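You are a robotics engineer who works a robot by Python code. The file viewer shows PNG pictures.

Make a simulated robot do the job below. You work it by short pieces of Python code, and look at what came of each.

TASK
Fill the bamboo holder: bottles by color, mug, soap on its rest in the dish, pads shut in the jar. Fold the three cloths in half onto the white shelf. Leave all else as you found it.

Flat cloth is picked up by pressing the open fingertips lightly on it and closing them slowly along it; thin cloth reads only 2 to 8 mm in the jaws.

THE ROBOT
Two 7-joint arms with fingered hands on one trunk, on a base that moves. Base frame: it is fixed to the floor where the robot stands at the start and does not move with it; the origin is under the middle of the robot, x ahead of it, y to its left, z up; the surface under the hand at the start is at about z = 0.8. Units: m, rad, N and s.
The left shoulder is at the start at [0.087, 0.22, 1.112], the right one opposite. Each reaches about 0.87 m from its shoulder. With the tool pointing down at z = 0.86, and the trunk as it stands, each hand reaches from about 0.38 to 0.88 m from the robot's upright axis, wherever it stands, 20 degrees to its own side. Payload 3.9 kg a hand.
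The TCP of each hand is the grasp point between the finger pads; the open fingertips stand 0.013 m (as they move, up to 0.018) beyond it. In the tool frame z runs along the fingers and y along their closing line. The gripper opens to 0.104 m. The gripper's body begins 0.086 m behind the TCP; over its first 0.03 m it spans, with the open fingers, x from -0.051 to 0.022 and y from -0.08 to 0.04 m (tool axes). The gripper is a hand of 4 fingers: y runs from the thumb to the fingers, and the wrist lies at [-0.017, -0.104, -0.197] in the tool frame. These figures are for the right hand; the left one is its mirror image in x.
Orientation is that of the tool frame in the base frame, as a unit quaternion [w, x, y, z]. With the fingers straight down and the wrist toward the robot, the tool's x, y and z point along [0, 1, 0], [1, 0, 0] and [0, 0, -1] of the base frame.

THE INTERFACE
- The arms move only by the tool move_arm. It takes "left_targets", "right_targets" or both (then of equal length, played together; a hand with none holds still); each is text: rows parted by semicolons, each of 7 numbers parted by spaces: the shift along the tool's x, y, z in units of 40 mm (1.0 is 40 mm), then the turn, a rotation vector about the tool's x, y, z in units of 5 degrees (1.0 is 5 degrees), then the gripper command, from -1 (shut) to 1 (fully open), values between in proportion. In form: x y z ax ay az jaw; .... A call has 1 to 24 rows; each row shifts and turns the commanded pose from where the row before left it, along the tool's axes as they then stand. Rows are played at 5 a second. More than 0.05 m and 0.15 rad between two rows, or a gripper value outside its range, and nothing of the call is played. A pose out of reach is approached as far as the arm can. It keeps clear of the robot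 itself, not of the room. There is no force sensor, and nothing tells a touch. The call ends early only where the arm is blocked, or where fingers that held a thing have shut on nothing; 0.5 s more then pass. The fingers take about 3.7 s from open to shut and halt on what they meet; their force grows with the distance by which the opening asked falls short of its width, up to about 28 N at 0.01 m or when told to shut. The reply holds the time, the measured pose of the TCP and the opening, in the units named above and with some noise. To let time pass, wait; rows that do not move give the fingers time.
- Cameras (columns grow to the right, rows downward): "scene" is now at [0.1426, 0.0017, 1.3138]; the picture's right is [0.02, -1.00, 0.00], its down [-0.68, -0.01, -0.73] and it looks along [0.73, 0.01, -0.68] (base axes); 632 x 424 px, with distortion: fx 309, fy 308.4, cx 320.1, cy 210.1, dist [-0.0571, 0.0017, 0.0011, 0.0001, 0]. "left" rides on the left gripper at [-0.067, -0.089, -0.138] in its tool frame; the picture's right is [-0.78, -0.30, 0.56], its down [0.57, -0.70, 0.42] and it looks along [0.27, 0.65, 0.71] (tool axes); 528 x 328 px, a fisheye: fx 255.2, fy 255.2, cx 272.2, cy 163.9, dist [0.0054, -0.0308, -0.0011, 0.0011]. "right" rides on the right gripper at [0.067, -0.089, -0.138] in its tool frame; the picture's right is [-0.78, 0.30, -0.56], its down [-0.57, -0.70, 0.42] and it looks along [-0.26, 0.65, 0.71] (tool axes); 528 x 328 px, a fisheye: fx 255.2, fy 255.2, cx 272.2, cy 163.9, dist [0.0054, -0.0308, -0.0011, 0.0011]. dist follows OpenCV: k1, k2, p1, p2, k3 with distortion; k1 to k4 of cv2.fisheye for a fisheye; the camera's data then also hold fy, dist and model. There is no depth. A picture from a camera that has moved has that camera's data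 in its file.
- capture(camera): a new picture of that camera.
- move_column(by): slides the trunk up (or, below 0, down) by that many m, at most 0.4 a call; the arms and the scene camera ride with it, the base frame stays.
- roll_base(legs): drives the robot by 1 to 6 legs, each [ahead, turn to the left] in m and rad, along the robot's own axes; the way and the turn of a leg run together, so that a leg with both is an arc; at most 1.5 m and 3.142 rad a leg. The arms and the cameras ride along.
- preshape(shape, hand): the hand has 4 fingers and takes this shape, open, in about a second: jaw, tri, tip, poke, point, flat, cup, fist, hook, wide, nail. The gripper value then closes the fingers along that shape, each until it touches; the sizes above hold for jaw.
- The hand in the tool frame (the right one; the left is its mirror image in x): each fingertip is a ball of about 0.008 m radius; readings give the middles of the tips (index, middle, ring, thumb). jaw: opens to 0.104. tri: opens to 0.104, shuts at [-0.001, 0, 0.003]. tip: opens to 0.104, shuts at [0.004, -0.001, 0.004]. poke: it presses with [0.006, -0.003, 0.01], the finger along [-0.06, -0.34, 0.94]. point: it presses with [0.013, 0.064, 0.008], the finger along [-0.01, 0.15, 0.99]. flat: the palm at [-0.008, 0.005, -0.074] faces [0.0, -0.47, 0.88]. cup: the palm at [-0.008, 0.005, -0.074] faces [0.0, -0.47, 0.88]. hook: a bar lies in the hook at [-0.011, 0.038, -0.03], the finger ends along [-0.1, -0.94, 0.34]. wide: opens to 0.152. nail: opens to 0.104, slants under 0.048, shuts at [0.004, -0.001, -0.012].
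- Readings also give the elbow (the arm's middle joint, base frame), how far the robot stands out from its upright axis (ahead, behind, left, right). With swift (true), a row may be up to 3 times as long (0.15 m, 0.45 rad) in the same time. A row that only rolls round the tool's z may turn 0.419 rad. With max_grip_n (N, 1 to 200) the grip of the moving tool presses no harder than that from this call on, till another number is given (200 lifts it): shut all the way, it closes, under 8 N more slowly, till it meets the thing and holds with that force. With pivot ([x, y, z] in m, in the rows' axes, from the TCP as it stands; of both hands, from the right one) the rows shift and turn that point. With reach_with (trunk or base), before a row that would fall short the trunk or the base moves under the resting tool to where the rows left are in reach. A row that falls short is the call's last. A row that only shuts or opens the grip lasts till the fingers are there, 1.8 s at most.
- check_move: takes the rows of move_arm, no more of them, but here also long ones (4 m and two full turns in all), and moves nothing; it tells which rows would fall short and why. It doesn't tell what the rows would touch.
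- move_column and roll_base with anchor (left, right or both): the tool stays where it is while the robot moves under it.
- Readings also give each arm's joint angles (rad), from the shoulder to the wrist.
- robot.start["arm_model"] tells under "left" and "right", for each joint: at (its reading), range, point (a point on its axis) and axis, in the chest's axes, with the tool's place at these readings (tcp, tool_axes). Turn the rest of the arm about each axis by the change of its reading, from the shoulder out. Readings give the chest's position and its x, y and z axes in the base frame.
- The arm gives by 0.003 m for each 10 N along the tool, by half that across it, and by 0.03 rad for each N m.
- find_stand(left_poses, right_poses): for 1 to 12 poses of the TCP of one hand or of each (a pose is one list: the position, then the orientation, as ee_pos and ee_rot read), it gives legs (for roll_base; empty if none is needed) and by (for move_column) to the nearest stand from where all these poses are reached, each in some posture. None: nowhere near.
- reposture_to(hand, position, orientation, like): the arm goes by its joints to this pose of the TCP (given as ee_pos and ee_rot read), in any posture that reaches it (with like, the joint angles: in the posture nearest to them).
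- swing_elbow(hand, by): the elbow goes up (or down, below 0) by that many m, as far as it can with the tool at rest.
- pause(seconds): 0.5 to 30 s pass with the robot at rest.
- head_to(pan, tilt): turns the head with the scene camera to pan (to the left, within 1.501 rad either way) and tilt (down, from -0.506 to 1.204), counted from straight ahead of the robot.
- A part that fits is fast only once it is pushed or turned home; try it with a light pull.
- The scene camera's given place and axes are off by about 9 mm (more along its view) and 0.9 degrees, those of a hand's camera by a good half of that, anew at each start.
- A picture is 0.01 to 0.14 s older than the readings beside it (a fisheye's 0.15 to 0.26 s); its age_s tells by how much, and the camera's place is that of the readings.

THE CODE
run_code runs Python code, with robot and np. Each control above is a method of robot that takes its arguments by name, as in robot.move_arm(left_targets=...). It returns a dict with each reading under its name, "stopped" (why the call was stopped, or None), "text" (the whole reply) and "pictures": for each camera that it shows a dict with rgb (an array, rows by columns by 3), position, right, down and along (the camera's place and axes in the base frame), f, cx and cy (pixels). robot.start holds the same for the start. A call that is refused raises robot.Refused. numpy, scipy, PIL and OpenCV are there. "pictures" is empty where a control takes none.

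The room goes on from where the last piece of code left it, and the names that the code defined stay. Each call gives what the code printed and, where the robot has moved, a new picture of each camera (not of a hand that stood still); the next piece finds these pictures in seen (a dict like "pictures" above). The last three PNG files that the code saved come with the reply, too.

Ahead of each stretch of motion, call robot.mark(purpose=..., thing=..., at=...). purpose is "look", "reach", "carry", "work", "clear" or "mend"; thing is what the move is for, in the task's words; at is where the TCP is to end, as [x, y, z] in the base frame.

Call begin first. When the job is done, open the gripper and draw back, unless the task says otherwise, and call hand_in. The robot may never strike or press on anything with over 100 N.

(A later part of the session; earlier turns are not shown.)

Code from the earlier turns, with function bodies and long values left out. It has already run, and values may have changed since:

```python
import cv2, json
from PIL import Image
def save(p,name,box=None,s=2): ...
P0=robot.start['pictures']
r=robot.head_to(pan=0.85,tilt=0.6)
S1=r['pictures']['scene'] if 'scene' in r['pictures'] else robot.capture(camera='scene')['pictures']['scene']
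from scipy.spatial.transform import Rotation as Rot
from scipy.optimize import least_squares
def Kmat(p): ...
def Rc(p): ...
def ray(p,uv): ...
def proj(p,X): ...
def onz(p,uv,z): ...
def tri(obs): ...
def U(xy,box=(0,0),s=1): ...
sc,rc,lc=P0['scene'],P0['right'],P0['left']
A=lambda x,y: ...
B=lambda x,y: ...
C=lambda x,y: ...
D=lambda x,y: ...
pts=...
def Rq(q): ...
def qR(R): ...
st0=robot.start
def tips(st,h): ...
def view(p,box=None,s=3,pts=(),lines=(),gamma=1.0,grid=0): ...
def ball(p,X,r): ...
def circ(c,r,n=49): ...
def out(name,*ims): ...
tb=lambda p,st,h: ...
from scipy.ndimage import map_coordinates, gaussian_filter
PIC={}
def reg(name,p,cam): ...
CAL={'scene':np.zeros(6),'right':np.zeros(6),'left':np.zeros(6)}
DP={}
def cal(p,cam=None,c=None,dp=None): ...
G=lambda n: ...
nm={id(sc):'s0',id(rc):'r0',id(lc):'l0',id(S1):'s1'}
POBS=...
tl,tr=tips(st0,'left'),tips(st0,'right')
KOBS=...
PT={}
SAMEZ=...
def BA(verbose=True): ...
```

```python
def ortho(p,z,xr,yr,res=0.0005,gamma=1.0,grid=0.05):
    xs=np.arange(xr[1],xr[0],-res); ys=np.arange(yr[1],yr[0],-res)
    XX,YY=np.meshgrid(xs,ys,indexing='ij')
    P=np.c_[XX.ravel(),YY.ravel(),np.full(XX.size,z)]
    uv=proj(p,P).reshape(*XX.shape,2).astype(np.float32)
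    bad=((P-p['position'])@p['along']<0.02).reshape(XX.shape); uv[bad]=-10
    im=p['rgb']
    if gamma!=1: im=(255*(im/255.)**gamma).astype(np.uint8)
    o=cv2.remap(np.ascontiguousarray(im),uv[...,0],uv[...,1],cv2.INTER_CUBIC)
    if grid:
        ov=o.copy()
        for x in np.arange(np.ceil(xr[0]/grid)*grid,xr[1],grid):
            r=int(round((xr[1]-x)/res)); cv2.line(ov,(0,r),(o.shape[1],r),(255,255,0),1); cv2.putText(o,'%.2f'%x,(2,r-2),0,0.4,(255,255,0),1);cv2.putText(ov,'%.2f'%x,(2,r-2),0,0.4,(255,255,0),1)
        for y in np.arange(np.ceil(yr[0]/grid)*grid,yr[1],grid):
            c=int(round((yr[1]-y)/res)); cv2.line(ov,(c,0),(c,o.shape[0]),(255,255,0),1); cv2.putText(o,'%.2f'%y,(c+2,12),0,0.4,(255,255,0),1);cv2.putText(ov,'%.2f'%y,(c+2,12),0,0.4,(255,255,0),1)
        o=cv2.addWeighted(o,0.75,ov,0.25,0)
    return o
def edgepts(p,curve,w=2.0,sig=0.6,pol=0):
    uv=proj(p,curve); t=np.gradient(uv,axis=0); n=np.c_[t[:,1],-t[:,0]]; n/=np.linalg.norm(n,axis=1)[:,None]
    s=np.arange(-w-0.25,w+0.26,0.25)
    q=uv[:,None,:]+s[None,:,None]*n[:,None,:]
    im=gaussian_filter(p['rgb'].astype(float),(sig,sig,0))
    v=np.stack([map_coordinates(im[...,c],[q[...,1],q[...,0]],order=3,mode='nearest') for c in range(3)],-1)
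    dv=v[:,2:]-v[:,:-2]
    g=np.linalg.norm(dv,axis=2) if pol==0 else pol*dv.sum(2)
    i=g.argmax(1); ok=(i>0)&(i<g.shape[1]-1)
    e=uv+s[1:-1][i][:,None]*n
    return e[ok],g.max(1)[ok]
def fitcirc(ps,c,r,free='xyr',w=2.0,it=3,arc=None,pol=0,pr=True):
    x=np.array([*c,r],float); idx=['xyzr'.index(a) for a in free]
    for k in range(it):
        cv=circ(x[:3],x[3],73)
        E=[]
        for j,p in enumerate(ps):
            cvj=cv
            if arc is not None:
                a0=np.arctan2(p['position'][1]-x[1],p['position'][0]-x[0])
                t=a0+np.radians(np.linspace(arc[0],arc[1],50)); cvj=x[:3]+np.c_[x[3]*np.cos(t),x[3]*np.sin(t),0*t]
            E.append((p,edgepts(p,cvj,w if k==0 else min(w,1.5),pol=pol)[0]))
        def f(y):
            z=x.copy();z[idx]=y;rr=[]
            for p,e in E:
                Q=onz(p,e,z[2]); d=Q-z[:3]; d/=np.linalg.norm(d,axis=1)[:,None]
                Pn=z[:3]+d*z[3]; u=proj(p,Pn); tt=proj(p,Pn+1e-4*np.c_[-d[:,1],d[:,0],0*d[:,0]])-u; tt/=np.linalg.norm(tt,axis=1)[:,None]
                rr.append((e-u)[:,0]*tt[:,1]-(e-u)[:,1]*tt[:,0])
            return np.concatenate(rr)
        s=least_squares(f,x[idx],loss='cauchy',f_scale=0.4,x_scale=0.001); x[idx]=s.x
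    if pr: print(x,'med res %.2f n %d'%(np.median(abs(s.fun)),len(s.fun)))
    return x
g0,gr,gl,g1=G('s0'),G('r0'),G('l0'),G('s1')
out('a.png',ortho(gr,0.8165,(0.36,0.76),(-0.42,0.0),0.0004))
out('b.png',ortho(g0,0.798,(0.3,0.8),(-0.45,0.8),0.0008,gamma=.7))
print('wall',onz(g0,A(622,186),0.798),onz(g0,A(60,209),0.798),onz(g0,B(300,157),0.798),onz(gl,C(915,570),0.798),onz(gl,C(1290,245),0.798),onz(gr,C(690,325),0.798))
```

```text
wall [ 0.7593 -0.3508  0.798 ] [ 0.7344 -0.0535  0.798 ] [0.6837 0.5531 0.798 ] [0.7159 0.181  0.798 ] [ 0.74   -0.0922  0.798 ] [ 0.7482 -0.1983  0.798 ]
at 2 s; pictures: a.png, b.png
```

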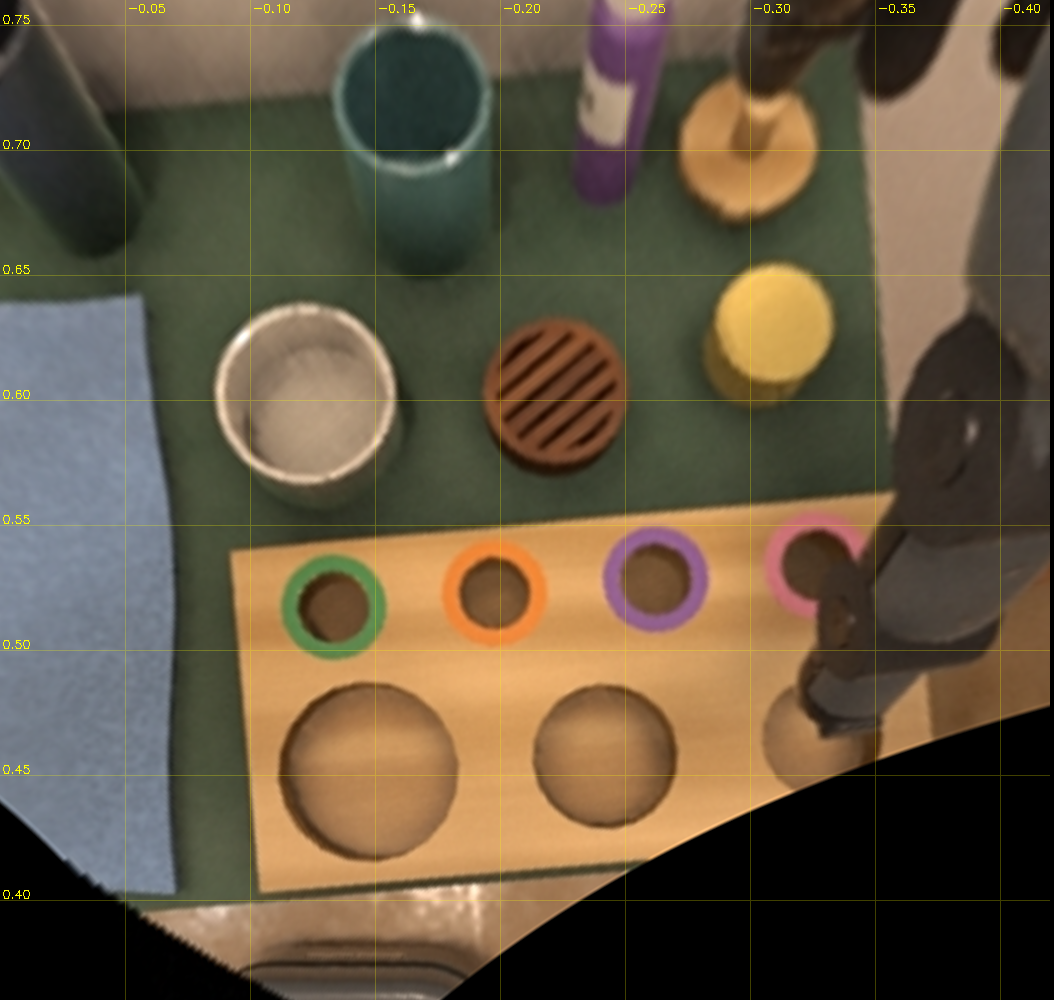

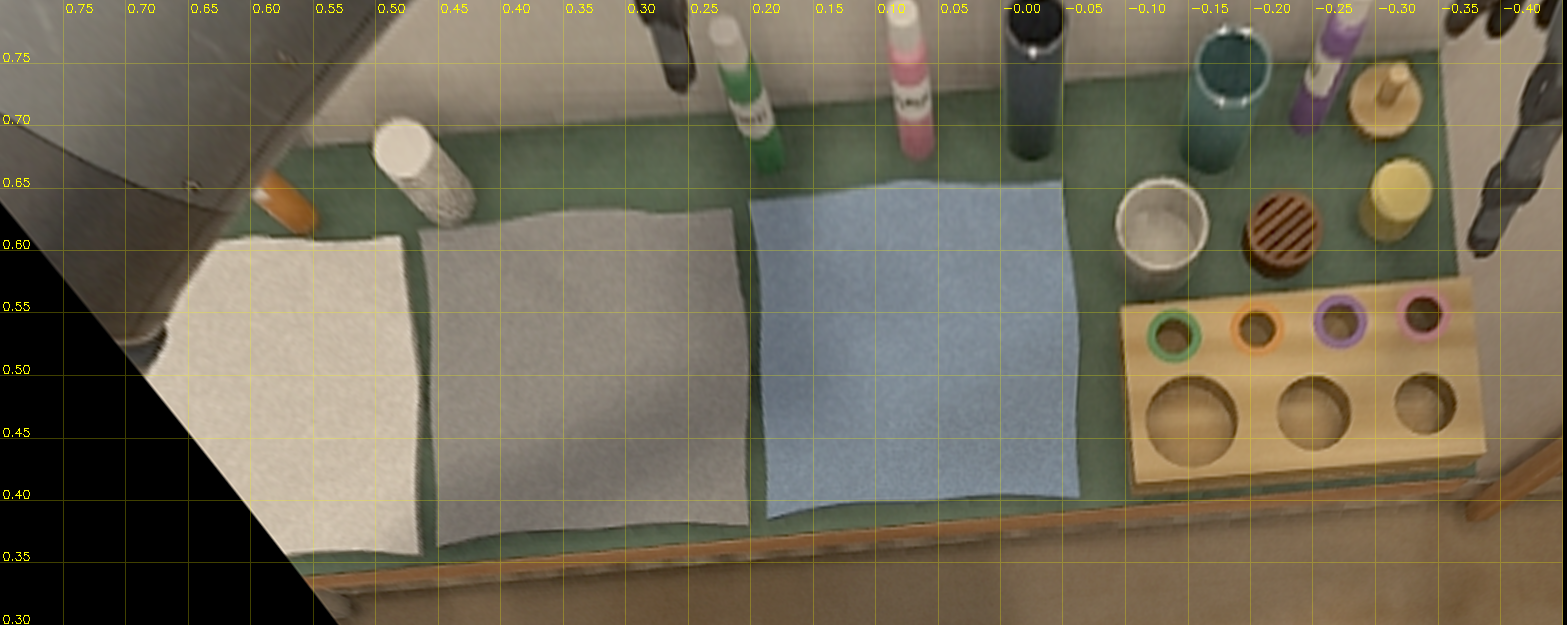

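```python
print('wall-floor',onz(g0,(560,319),0),onz(g0,(628,311),0))
M={}
for k in ['h green','h orange','h purple','h pink']:
    print(k); M[k+' o']=fitcirc([g0,gr],PT[k],0.021,'xyzr'); M[k]=fitcirc([g0,gr],M[k+' o'][:3],0.014,'xyr',w=1.5)
print('big');M['h big']=fitcirc([g0,gr],PT['h big'],0.0355,'xyzr')
print('mid');M['h mid']=fitcirc([g0,gr],PT['h mid'],0.0285,'xyzr')
print('small');M['h small']=fitcirc([g0],onz(g0,A(811,648),0.8165),0.024,'xyr')
out('a.png',view(gr,(110,10,300,230),6,gamma=.7))
out('b.png',view(gl,(330,0,528,180),6,gamma=.7))
out('c.png',view(gl,(90,260,230,328),6,gamma=.9),view(g0,(60,195,160,245),7,gamma=.8))
```

```text
wall-floor [ 0.8288 -1.1365  0.    ] [ 0.8619 -1.5217  0.    ]
h green
[ 0.5169 -0.1336  0.8175  0.0209] med res 0.02 n 139
[ 0.5168 -0.1336  0.8175  0.0141] med res 0.01 n 146
h orange
[ 0.5226 -0.1977  0.8167  0.0211] med res 0.22 n 124
[ 0.5227 -0.1978  0.8167  0.0143] med res 0.00 n 146
h purple
[ 0.5284 -0.262   0.8168  0.0211] med res 0.01 n 137
[ 0.5283 -0.262   0.8168  0.0142] med res 0.01 n 146
h pink
[ 0.5341 -0.3263  0.8169  0.021 ] med res 0.08 n 92
[ 0.5339 -0.3264  0.8169  0.0142] med res 0.01 n 144
big
[ 0.4514 -0.1474  0.8173  0.0358] med res 0.01 n 146
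mid
[ 0.4575 -0.2417  0.8172  0.0288] med res 0.01 n 146
small
[ 0.4653 -0.3278  0.8165  0.0238] med res 0.01 n 73
at 2 s; pictures: a.png, b.png, c.png
```

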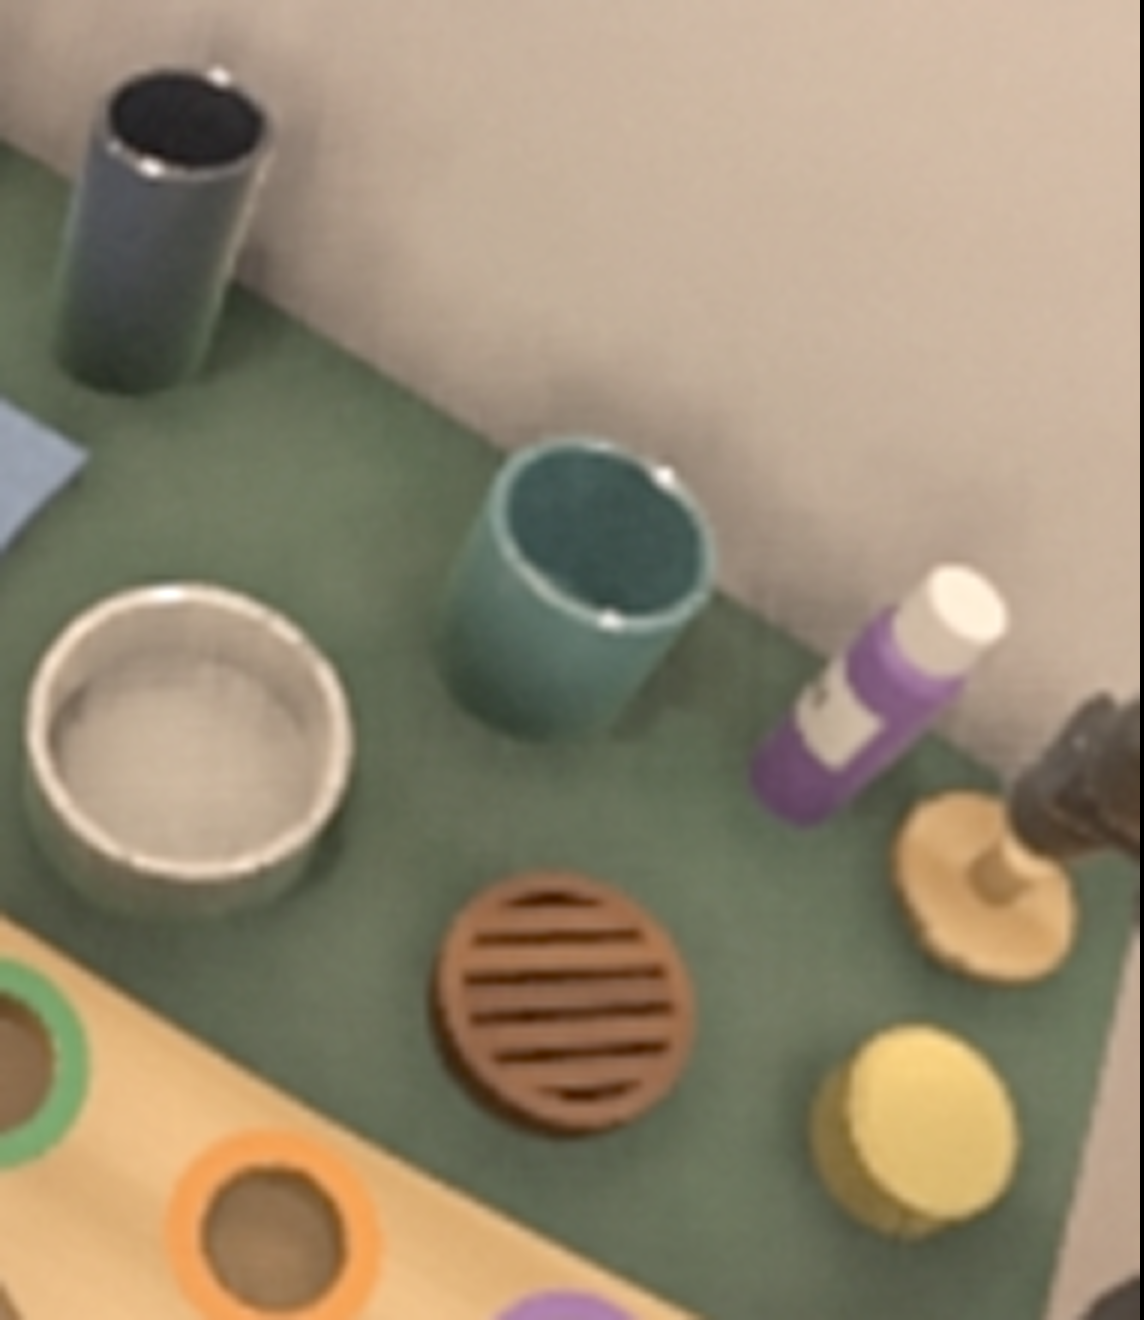

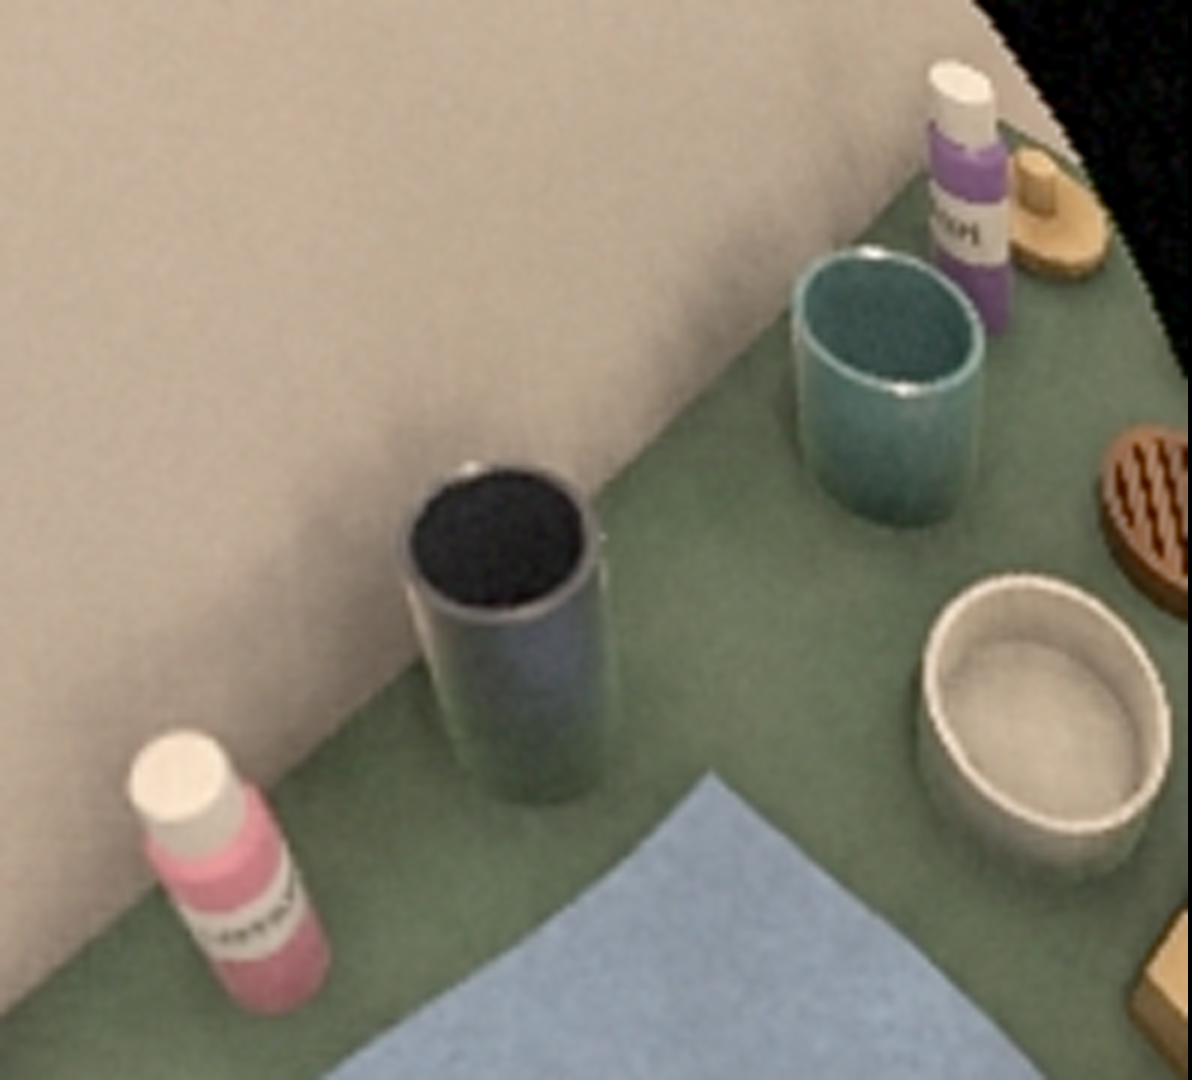

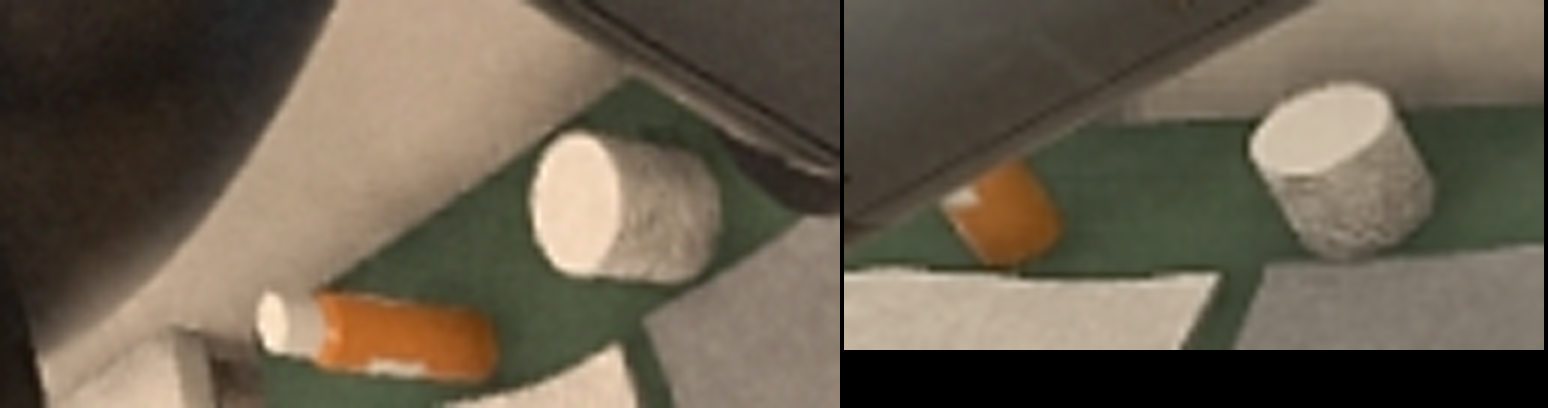

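```python
ZT=0.799
for k in ['purple','pink','green']:
    ps=[G(n) for n,_ in POBS[k+' top']]
    print(k); M[k]=fitcirc(ps,PT[k+' top'],0.0095,'xyr',w=1.2)
print('jar in'); M['jar']=fitcirc([g0,gr,gl],PT['jar rim'],0.0235,'xyzr',w=1.0)
print('mug in'); M['mug']=fitcirc([g0,gr,gl],PT['mug rim'],0.0185,'xyzr',w=1.0)
print('dish out'); M['dish']=fitcirc([g0,gr,gl],PT['dish rim'],0.036,'xyzr',w=1.0)
print('rest'); M['rest']=fitcirc([g0,gr],PT['rest top'],0.029,'xyzr',w=1.5)
print('soap'); M['soap']=fitcirc([g0,gr],PT['soap top'],0.023,'xyzr',w=1.5)
print('lid'); M['lid']=fitcirc([g0,gr,gl],[0.7103,-0.302,0.808],0.028,'xyzr',w=1.5)
print('pads'); M['pads']=fitcirc([g0,gl],tri([(g0,B(385,160)),(gl,C(562,882))])[0],0.02,'xyzr',w=1.5)
M['orange']=np.r_[onz(gl,U((273,321),(90,260),6),0.880),0.0095];print(M['orange'])
def cyl(p,c,r,z0,z1,col=(255,0,0)):
    c=np.array(c[:2]); d=c-p['position'][:2]; D_=np.linalg.norm(d); a=np.arctan2(d[1],d[0]); b=np.pi/2+np.arcsin(min(1,r/D_))
    L=[(circ([*c,z0],r),col),(circ([*c,z1],r),col)]
    for s in (1,-1):
        q=c+r*np.array([np.cos(a+s*b),np.sin(a+s*b)]); L.append((np.linspace([*q,z0],[*q,z1],8),col))
    return L
def allm(p):
    L=[]
    for k in ['purple','pink','green','orange']: L+=cyl(p,M[k],0.012,ZT,0.862)+cyl(p,M[k],0.0095,0.864,0.880)
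    L+=cyl(p,M['jar'],0.027,ZT,M['jar'][2])+cyl(p,M['mug'],0.022,ZT,M['mug'][2])+cyl(p,M['dish'],0.034,ZT,M['dish'][2])
    for k in ['rest','soap','lid','pads']: L+=cyl(p,M[k],M[k][3],ZT,M[k][2])
    return L
out('a.png',view(gr,(80,0,300,230),6,gamma=.7,lines=allm(gr)))
out('b.png',view(g0,(220,170,480,260),6,gamma=.6,lines=allm(g0)))
out('c.png',view(gl,(120,260,230,328),6,gamma=.9,lines=allm(gl)),view(g0,(60,195,160,245),7,gamma=.8,lines=allm(g0)))
```

```text
purple
[ 0.708  -0.2444  0.8801  0.0103] med res 0.24 n 219
pink
[0.6882 0.0658 0.8802 0.0102] med res 0.20 n 219
green
[0.6754 0.1861 0.8801 0.0102] med res 0.06 n 144
jar in
[ 0.6898 -0.1682  0.8479  0.0244] med res 0.02 n 219
mug in
[ 0.6944 -0.0245  0.871   0.0197] med res 0.23 n 216
dish out
[ 0.5993 -0.1235  0.822   0.0352] med res 0.02 n 219
rest
[ 0.6088 -0.2231  0.8081  0.0297] med res 0.01 n 118
soap
[ 0.6319 -0.3104  0.8148  0.0233] med res 0.02 n 146
lid
[ 0.7102 -0.3023  0.8076  0.028 ] med res 0.25 n 197
pads
[0.6433 0.4444 0.8351 0.0217] med res 0.03 n 144
[0.6279 0.5616 0.88   0.0095]
at 2 s; pictures: a.png, b.png, c.png
```

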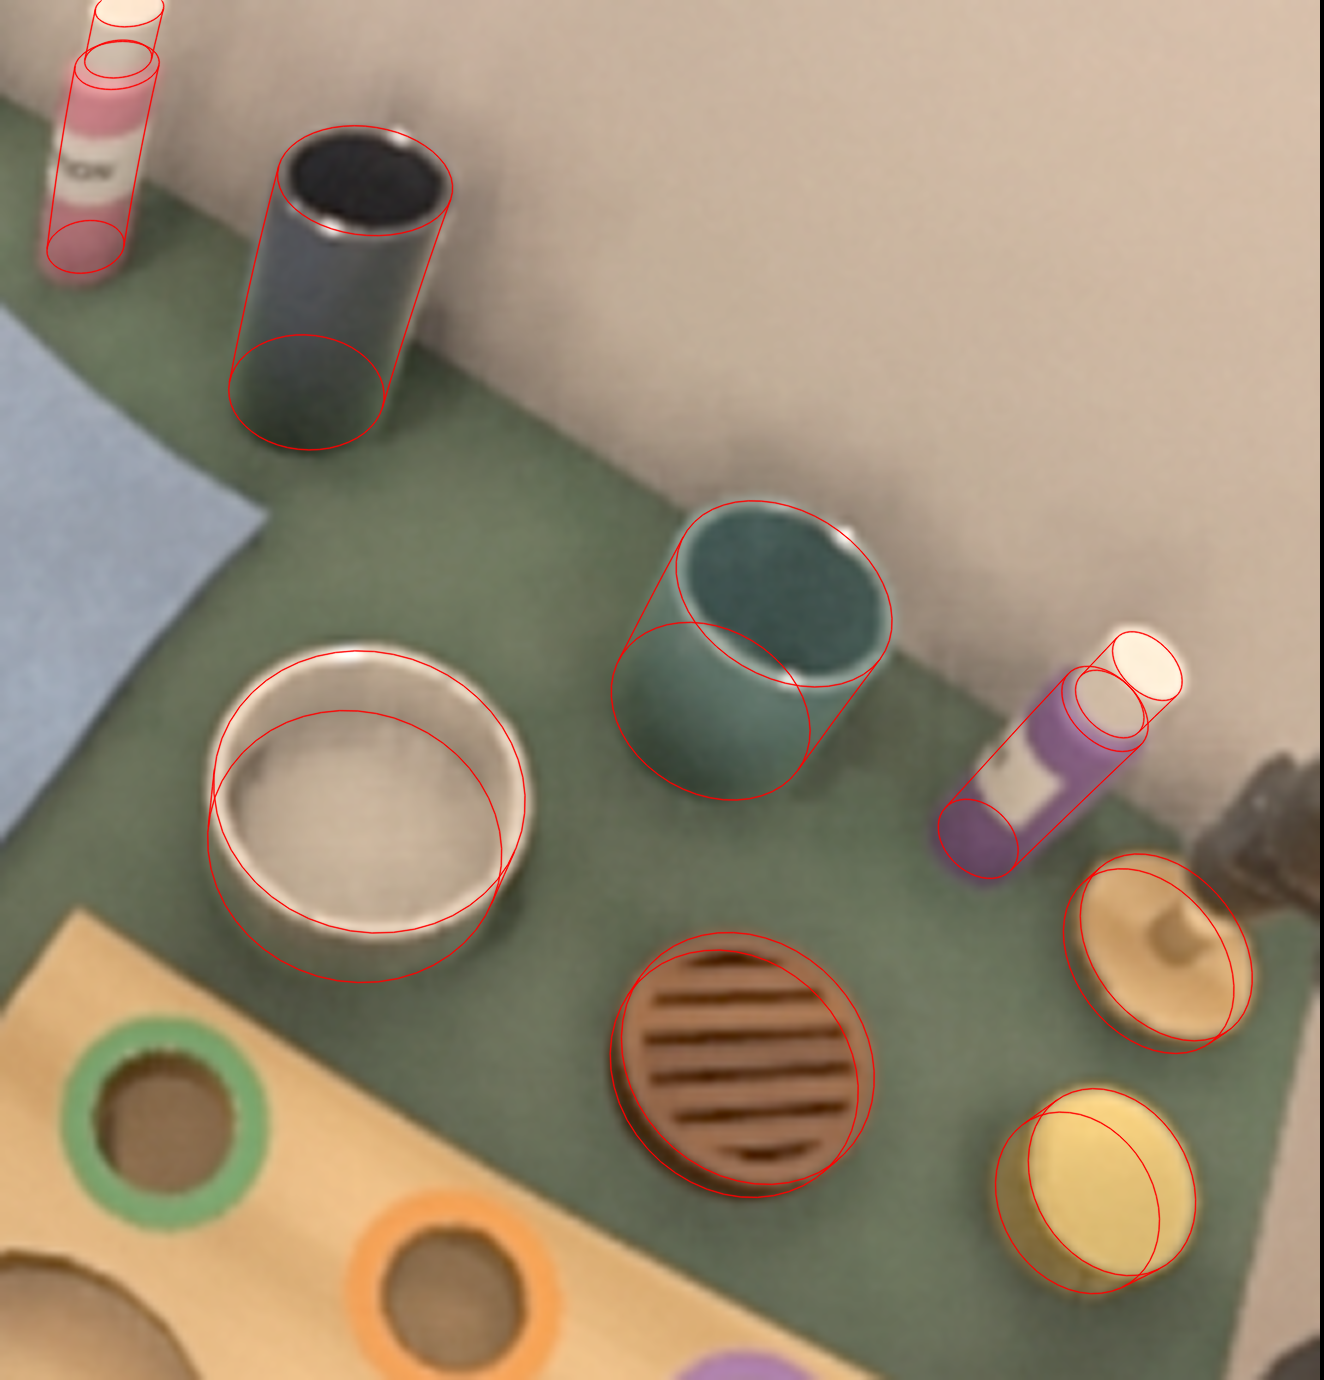

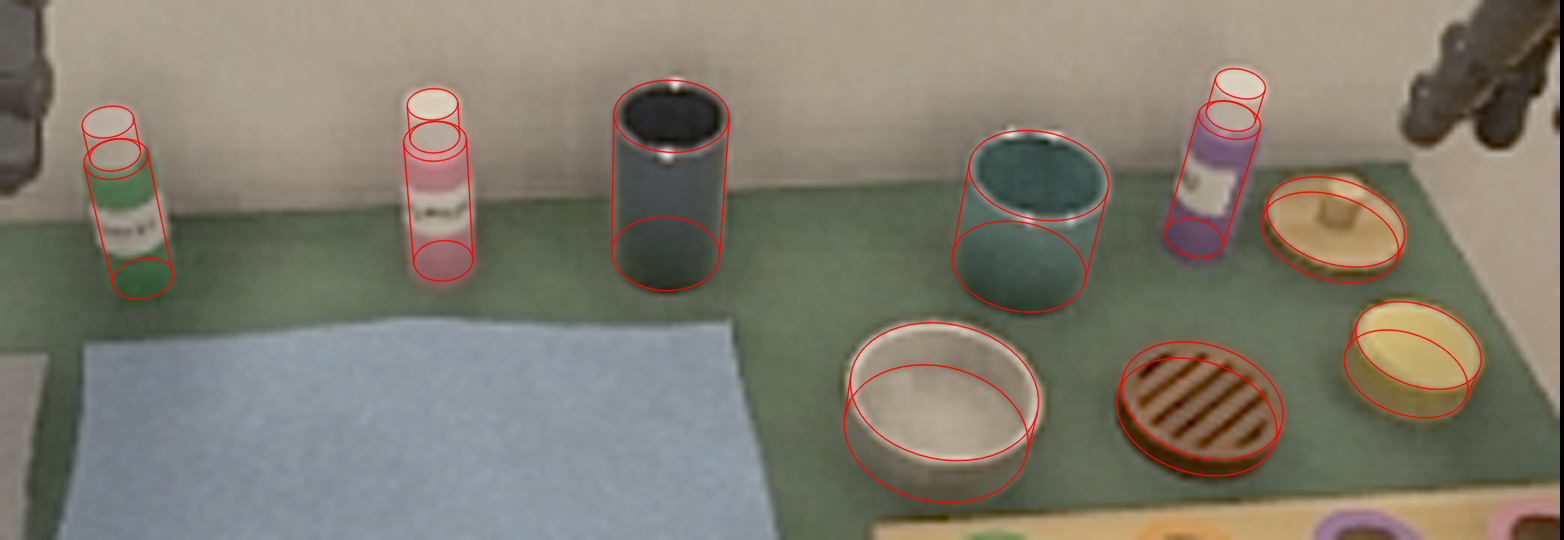

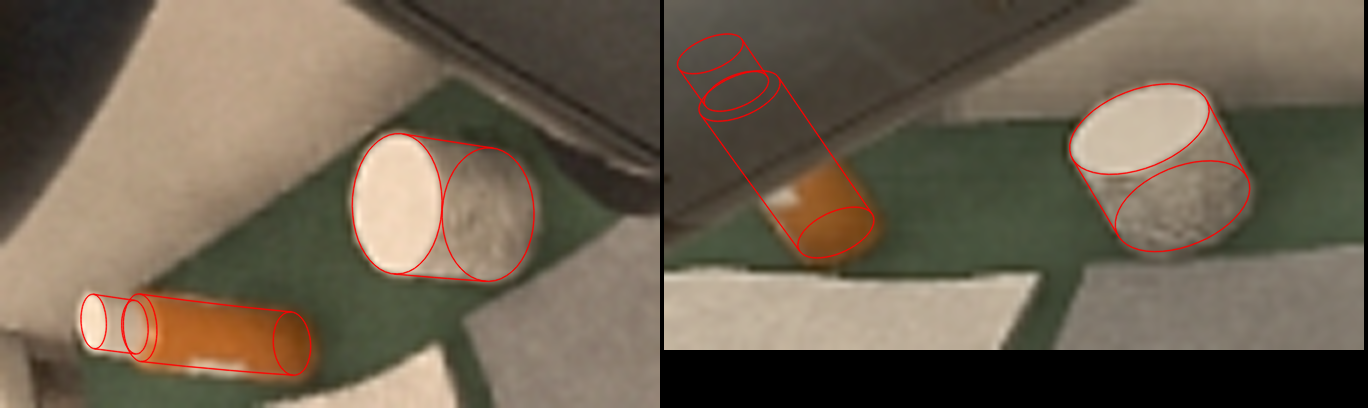

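```python
ZT=0.798
WA=np.radians(4.9); WN=np.array([np.cos(WA),np.sin(WA),0]); WT=np.array([-np.sin(WA),np.cos(WA),0]); Z=np.array([0,0,1.])
walld=lambda P:0.731*WN[0]-np.array(P)[...,:2]@WN[:2]
def Rz(d): return Rot.from_euler('z',d,degrees=True).as_matrix()
R0=np.array([[0,1,0],[1,0,0],[0,0,-1.]]).T
def ori(h,psi,tilt=0,pitch=0):
    """psi: outward yaw from wall normal (index side to the wall); tilt about the closing line toward the index side; pitch about x (fingers forward)"""
    s=1 if h=='left' else -1
    return Rz(np.degrees(WA)+s*psi)@R0@Rot.from_euler('y',-s*tilt,degrees=True).as_matrix()@Rot.from_euler('x',-pitch,degrees=True).as_matrix()
ST={'r':r}
CMD={h:[np.array(st0[h+'_ee_pos']),Rq(st0[h+'_ee_rot']),1.0] for h in ('left','right')}
def jaw(w): return float(np.clip(2*w/0.104-1,-1,1))
def path(start,wps,v=0.035,w=0.115,blend=0.5,n=None,ease=True):
    """start (p,R,g); wps list of (p,R,g[,speed factor]); None keeps. Returns list of poses, corners rounded."""
    K=[(np.array(start[0],float),start[1],start[2],1.0)]
    for x in wps:
        a=K[-1]; K.append((a[0] if x[0] is None else np.array(x[0],float),a[1] if x[1] is None else x[1],a[2] if x[2] is None else x[2],x[3] if len(x)>3 else 1.0))
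    T=[0]
    for a,b in zip(K,K[1:]):
        T.append(T[-1]+max(np.linalg.norm(b[0]-a[0])/v,Rot.from_matrix(a[1].T@b[1]).magnitude()/w,0.3)/b[3])
    T=np.array(T)
    N=n or int(np.ceil(T[-1]+(1.0 if ease else 0)))
    def at(t):
        t=np.clip(t,0,T[-1]); i=min(np.searchsorted(T,t,side='right')-1,len(K)-2); u=(t-T[i])/(T[i+1]-T[i]); a,b=K[i],K[i+1]
        return a[0]+(b[0]-a[0])*u,a[1]@Rot.from_rotvec(Rot.from_matrix(a[1].T@b[1]).as_rotvec()*u).as_matrix(),a[2]+(b[2]-a[2])*u
    sp=np.ones(N)
    if ease and N>2: sp[0]=sp[-1]=0.5
    ts=np.cumsum(sp)/sp.sum()*T[-1]; o=[]
    for j,t in enumerate(ts):
        p,R,g=at(t)
        b=min(blend,t,T[-1]-t)
        if b>1e-6: p=(at(t-b)[0]+p+at(t+b)[0])/3
        o.append((p,R,g))
    return o
def rows(start,P):
    p,R=start[0],start[1]; o=[]
    for q,S,g in P:
        d=R.T@(q-p)/0.04; a=np.degrees(Rot.from_matrix(R.T@S).as_rotvec())/5
        o.append(' '.join('%.5f'%x for x in [*d,*a,g])); p,R=q,S
    return '; '.join(o)
def brief(r,hs=('left','right')):
    s='t %.1f stopped %s'%(r['t'],r['stopped'])
    for h in hs:
        e=np.array(r[h+'_ee_pos'])-CMD[h][0]; a=np.degrees(Rot.from_matrix(Rq(r[h+'_ee_rot'])@CMD[h][1].T).as_rotvec())
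        s+='\n %s %s err mm %s deg %s w %.4f q %s elb %s'%(h,r[h+'_ee_pos'],np.round(e*1000,1),np.round(a,1),r[h+'_gripper_width'],np.round(r[h+'_joint angles'],2),np.round(r[h+'_elbow'],2))
    print(s)
def sync(r,hs=('left','right')):
    for h in hs: CMD[h][0]=np.array(r[h+'_ee_pos']); CMD[h][1]=Rq(r[h+'_ee_rot'])
class Halt(Exception): pass
def play(left=None,right=None,quiet=False,**kw):
    PP={h:list(P) for h,P in (('left',left),('right',right)) if P}
    N=max(len(P) for P in PP.values())
    for P in PP.values(): P+=[P[-1]]*(N-len(P))
    nc=int(np.ceil(N/24)); cuts=np.linspace(0,N,nc+1).round().astype(int)
    for a,b in zip(cuts,cuts[1:]):
        r=robot.move_arm(**{h+'_targets':rows(CMD[h],P[a:b]) for h,P in PP.items()},**kw); ST['r']=r
        for h,P in PP.items(): CMD[h]=list(P[b-1])
        bad=r['stopped'] or any(np.linalg.norm(np.array(r[h+'_ee_pos'])-CMD[h][0])>0.012 for h in PP)
        if bad:
            print(r['text']); brief(r,PP); sync(r,PP); raise Halt(str(r['stopped']))
    if not quiet: brief(r,PP)
    return r
def go(h,wps,v=0.035,w=0.115,blend=0.5,quiet=False,**kw): return play(**{h:path(CMD[h],wps,v,w,blend)},quiet=quiet,**kw)
def chk(h,wps):
    P=[];g=CMD[h][2]
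    for x in wps: P.append((np.array(x[0],float),x[1],g))
    r=robot.check_move(**{h+'_targets':rows(CMD[h],P)}); print(r['text'] if isinstance(r,dict) else r)
print(ori('left',75,15),ori('right',75,15))
B3=lambda k,z:np.array([M[k][0],M[k][1],z])
chk('left',[(B3('orange',0.93)-0.03*WN,ori('left',70,15)),(B3('orange',0.853),ori('left',70,15)),(B3('orange',0.95)-0.08*WN,ori('left',60,15)),(B3('h orange',0.93),ori('left',-20,15)),(B3('h orange',0.86),ori('left',-20,15)),
 (B3('h orange',0.95),ori('left',-20,15)),(B3('green',0.93)-0.03*WN,ori('left',75,15)),(B3('green',0.853),ori('left',75,15))])
chk('right',[(B3('purple',0.93)-0.03*WN,ori('right',75,15)),(B3('purple',0.853),ori('right',75,15)),(B3('purple',0.95)-0.03*WN,ori('right',75,15)),(B3('h purple',0.93),ori('right',20,15)),(B3('h purple',0.86),ori('right',20,15)),
 (B3('h purple',0.95),ori('right',20,15)),(B3('mug',0.95)-0.03*WN,ori('right',80,15)),(B3('mug',0.85),ori('right',80,15))])
```

```text
[[-0.951   0.1754  0.2548]
 [ 0.1694  0.9845 -0.0454]
 [-0.2588  0.     -0.9659]] [[ 0.9082  0.3404  0.2434]
 [ 0.3288 -0.9403  0.0881]
 [ 0.2588  0.     -0.9659]]
every row is in reach
left fingertips at the last pose, as now bent (base frame): [[0.698, 0.242, 0.853], [0.676, 0.247, 0.846], [0.652, 0.251, 0.844], [0.665, 0.127, 0.852]]
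every row is in reach
right fingertips at the last pose, as now bent (base frame): [[0.721, -0.078, 0.851], [0.7, -0.085, 0.844], [0.676, -0.09, 0.841], [0.679, 0.034, 0.849]]
at 2 s; pictures: scene
```

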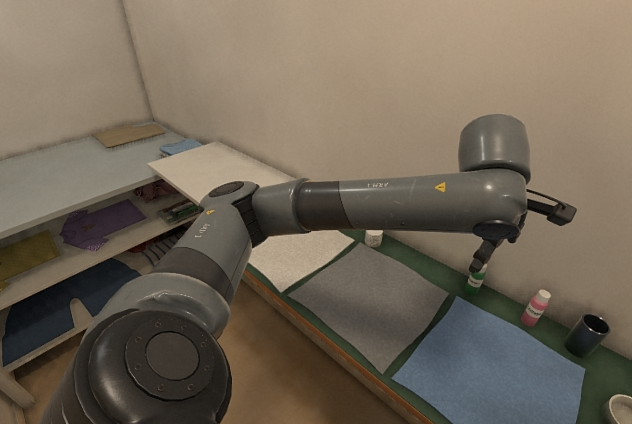

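```python
def onwall(p,uv,off=0):
    v=ray(p,uv); return p['position']+v*(walld(p['position'])-off)/(v@WN)
a=onwall(g1,D(436,283)); print('shelf far back',a, onwall(g1,D(585,356)))
print('shelf near back',onwall(gl,U((170,330),(90,260),6)))
print('far front',onz(g1,D(295,327),a[2]),onz(g1,D(403,412),a[2]))
print('room corner',onwall(g1,D(307,242)))
out('a.png',view(g1,(100,100,330,240),5,gamma=.8))
```

```text
shelf far back [0.6216 1.276  0.8354] [0.6614 0.8122 0.8331]
shelf near back [0.6666 0.7513 0.8347]
far front [0.3271 1.2576 0.8354] [0.3573 0.8499 0.8354]
room corner [0.5598 1.9974 0.7656]
at 2 s; pictures: a.png
```

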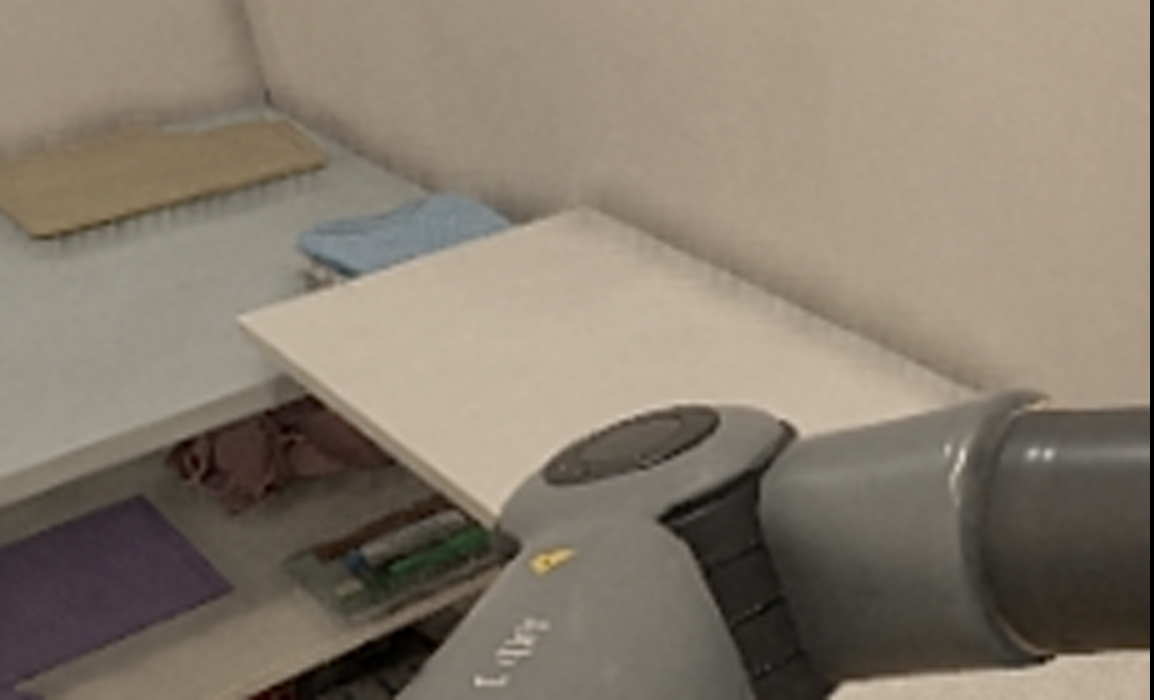

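```python
Rp=ori('right',75,15); Rl=ori('left',70,15)
pre=lambda P,R,d:np.array(P)-R[:,2]*d
robot.mark(purpose="reach",thing="purple bottle",at=B3('purple',0.853).tolist())
robot.head_to(pan=-0.15,tilt=0.75)
r=robot.preshape(shape='tri',hand='right'); print(r['right_fingertips'])
r=robot.preshape(shape='tri',hand='left')
PR=path(CMD['right'],[(pre(B3('purple',0.853),Rp,0.06),Rp,jaw(0.05))])
PL=path(CMD['left'],[(pre(B3('orange',0.853),Rl,0.06),Rl,jaw(0.05))])
n=max(len(PR),len(PL))
PR=path(CMD['right'],[(pre(B3('purple',0.853),Rp,0.06),Rp,jaw(0.05))],n=n)
PL=path(CMD['left'],[(pre(B3('orange',0.853),Rl,0.06),Rl,jaw(0.05))],n=n)
r=play(left=PL,right=PR)
print(r['right_fingertips'],r['left_fingertips'],r['pictures'].keys())
```

```text
[[0.0124, 0.0589, 0.0028], [-0.0115, 0.0605, 0.0044], [-0.0299, -0.0066, -0.0493], [0.0006, -0.0598, 0.0013]]
t 8.2 stopped None
 left [0.6119, 0.5659, 0.9115] err mm [-1.   0.3  0.5] deg [ 0.   0.2 -0.1] w 0.0496 q [ 0.46  1.35 -0.43  1.61  0.75 -1.37  1.71] elb [0.17 0.49 1.06]
 right [0.6929, -0.2499, 0.9114] err mm [-0.5 -0.2  0.4] deg [-0.1  0.1 -0.1] w 0.0488 q [ 1.12  0.9  -0.8   1.37 -2.5   1.69 -1.34] elb [ 0.32 -0.39  1.07]
[[0.0109, 0.0333, 0.0037], [-0.0114, 0.0322, 0.0037], [-0.0299, -0.0069, -0.0539], [-0.0002, -0.0331, 0.0029]] [[-0.0096, 0.0325, 0.0042], [0.0113, 0.0326, 0.0039], [0.0299, -0.0075, -0.054], [-0.0002, -0.0339, 0.0029]] dict_keys([])
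at 8 s; pictures: scene, right, left
```

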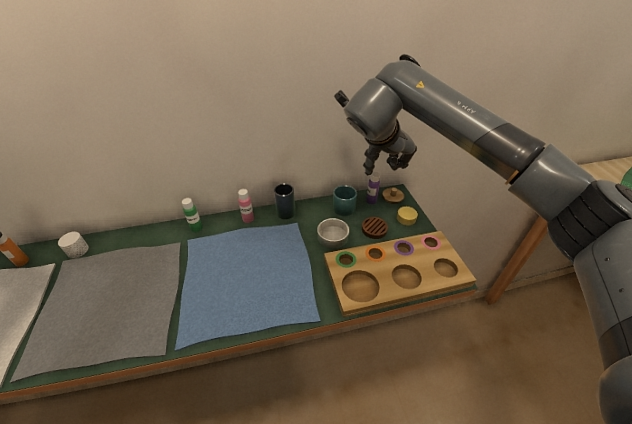

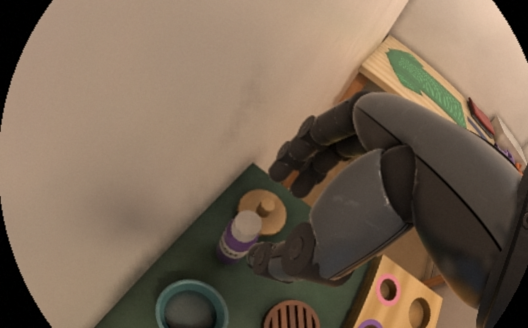

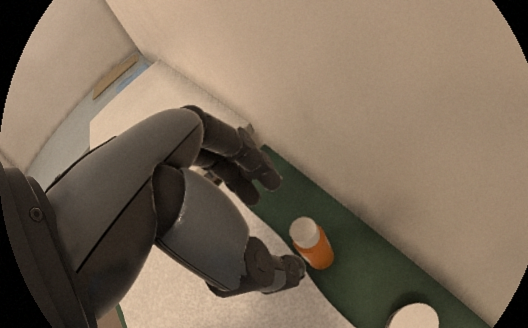

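```python
def snap(cam,name=None):
    rr=robot.capture(camera=cam); p=rr['pictures'][cam]; q=dict(p); q['cam']=cam; q['st']=rr
    if name: reg(name,q,cam)
    return cal(q)
ZH=0.817
def allm(p,ks=None):
    L=[]
    for k in ['purple','pink','green','orange']: L+=cyl(p,M[k],0.013,ZT,0.862)+cyl(p,M[k],0.010,0.864,0.880)
    L+=cyl(p,M['jar'],0.027,ZT,M['jar'][2])+cyl(p,M['mug'],0.022,ZT,M['mug'][2])+cyl(p,M['dish'],0.034,ZT,M['dish'][2])
    for k in ['rest','soap','lid','pads']: L+=cyl(p,M[k],M[k][3],ZT,M[k][2])
    L+=[circ(M[k][:3],M[k][3]) for k in M if k.startswith('h ')]
    return L
cr=snap('right','r1'); cl=snap('left','l1'); cs=snap('scene','s2')
print(cr['st'].keys())
out('a.png',view(cr,(140,120,460,328),5,gamma=.7,lines=allm(cr)+tb(cr,cr['st'],'right')))
out('b.png',view(cl,(200,120,460,328),5,gamma=.7,lines=allm(cl)+tb(cl,cl['st'],'left')))
out('c.png',view(cs,(260,130,490,320),6,gamma=.7,lines=allm(cs)+tb(cs,cs['st'],'right')))
```

```text
dict_keys(['stopped', 'text', 'taken', 'pictures'])
Traceback (most recent call last):
  File "code12", line 16, in <module>
    out('a.png',view(cr,(140,120,460,328),5,gamma=.7,lines=allm(cr)+tb(cr,cr['st'],'right')))
                                                                    ~~^^^^^^^^^^^^^^^^^^^^^
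  File "code4", line 31, in <lambda>
    tb=lambda p,st,h:[ball(p,X,0.008) for X in tips(st,h)]
                                               ~~~~^^^^^^
  File "code4", line 8, in tips
    def tips(st,h): return np.array(st[h+'_ee_pos'])+np.array(st[h+'_fingertips'])@Rq(st[h+'_ee_rot']).T
                                    ~~^^^^^^^^^^^^^
KeyError: 'right_ee_pos'
at 8 s; pictures: none, as the robot has not moved
```

```python
def snap(cam,name=None):
    rr=robot.capture(camera=cam); p=rr['pictures'][cam]; q=dict(p); q['cam']=cam; q['st']=ST['r']
    if name: reg(name,q,cam)
    return cal(q)
cr=snap('right','r1'); cl=snap('left','l1'); cs=snap('scene','s2')
out('a.png',view(cr,(140,120,460,328),5,gamma=.7,lines=allm(cr)+tb(cr,cr['st'],'right')))
out('b.png',view(cl,(200,120,460,328),5,gamma=.7,lines=allm(cl)+tb(cl,cl['st'],'left')))
out('c.png',view(cs,(260,130,490,320),6,gamma=.7,lines=allm(cs)+tb(cs,cs['st'],'right')))
```

```text
at 8 s; pictures: a.png, b.png, c.png
```

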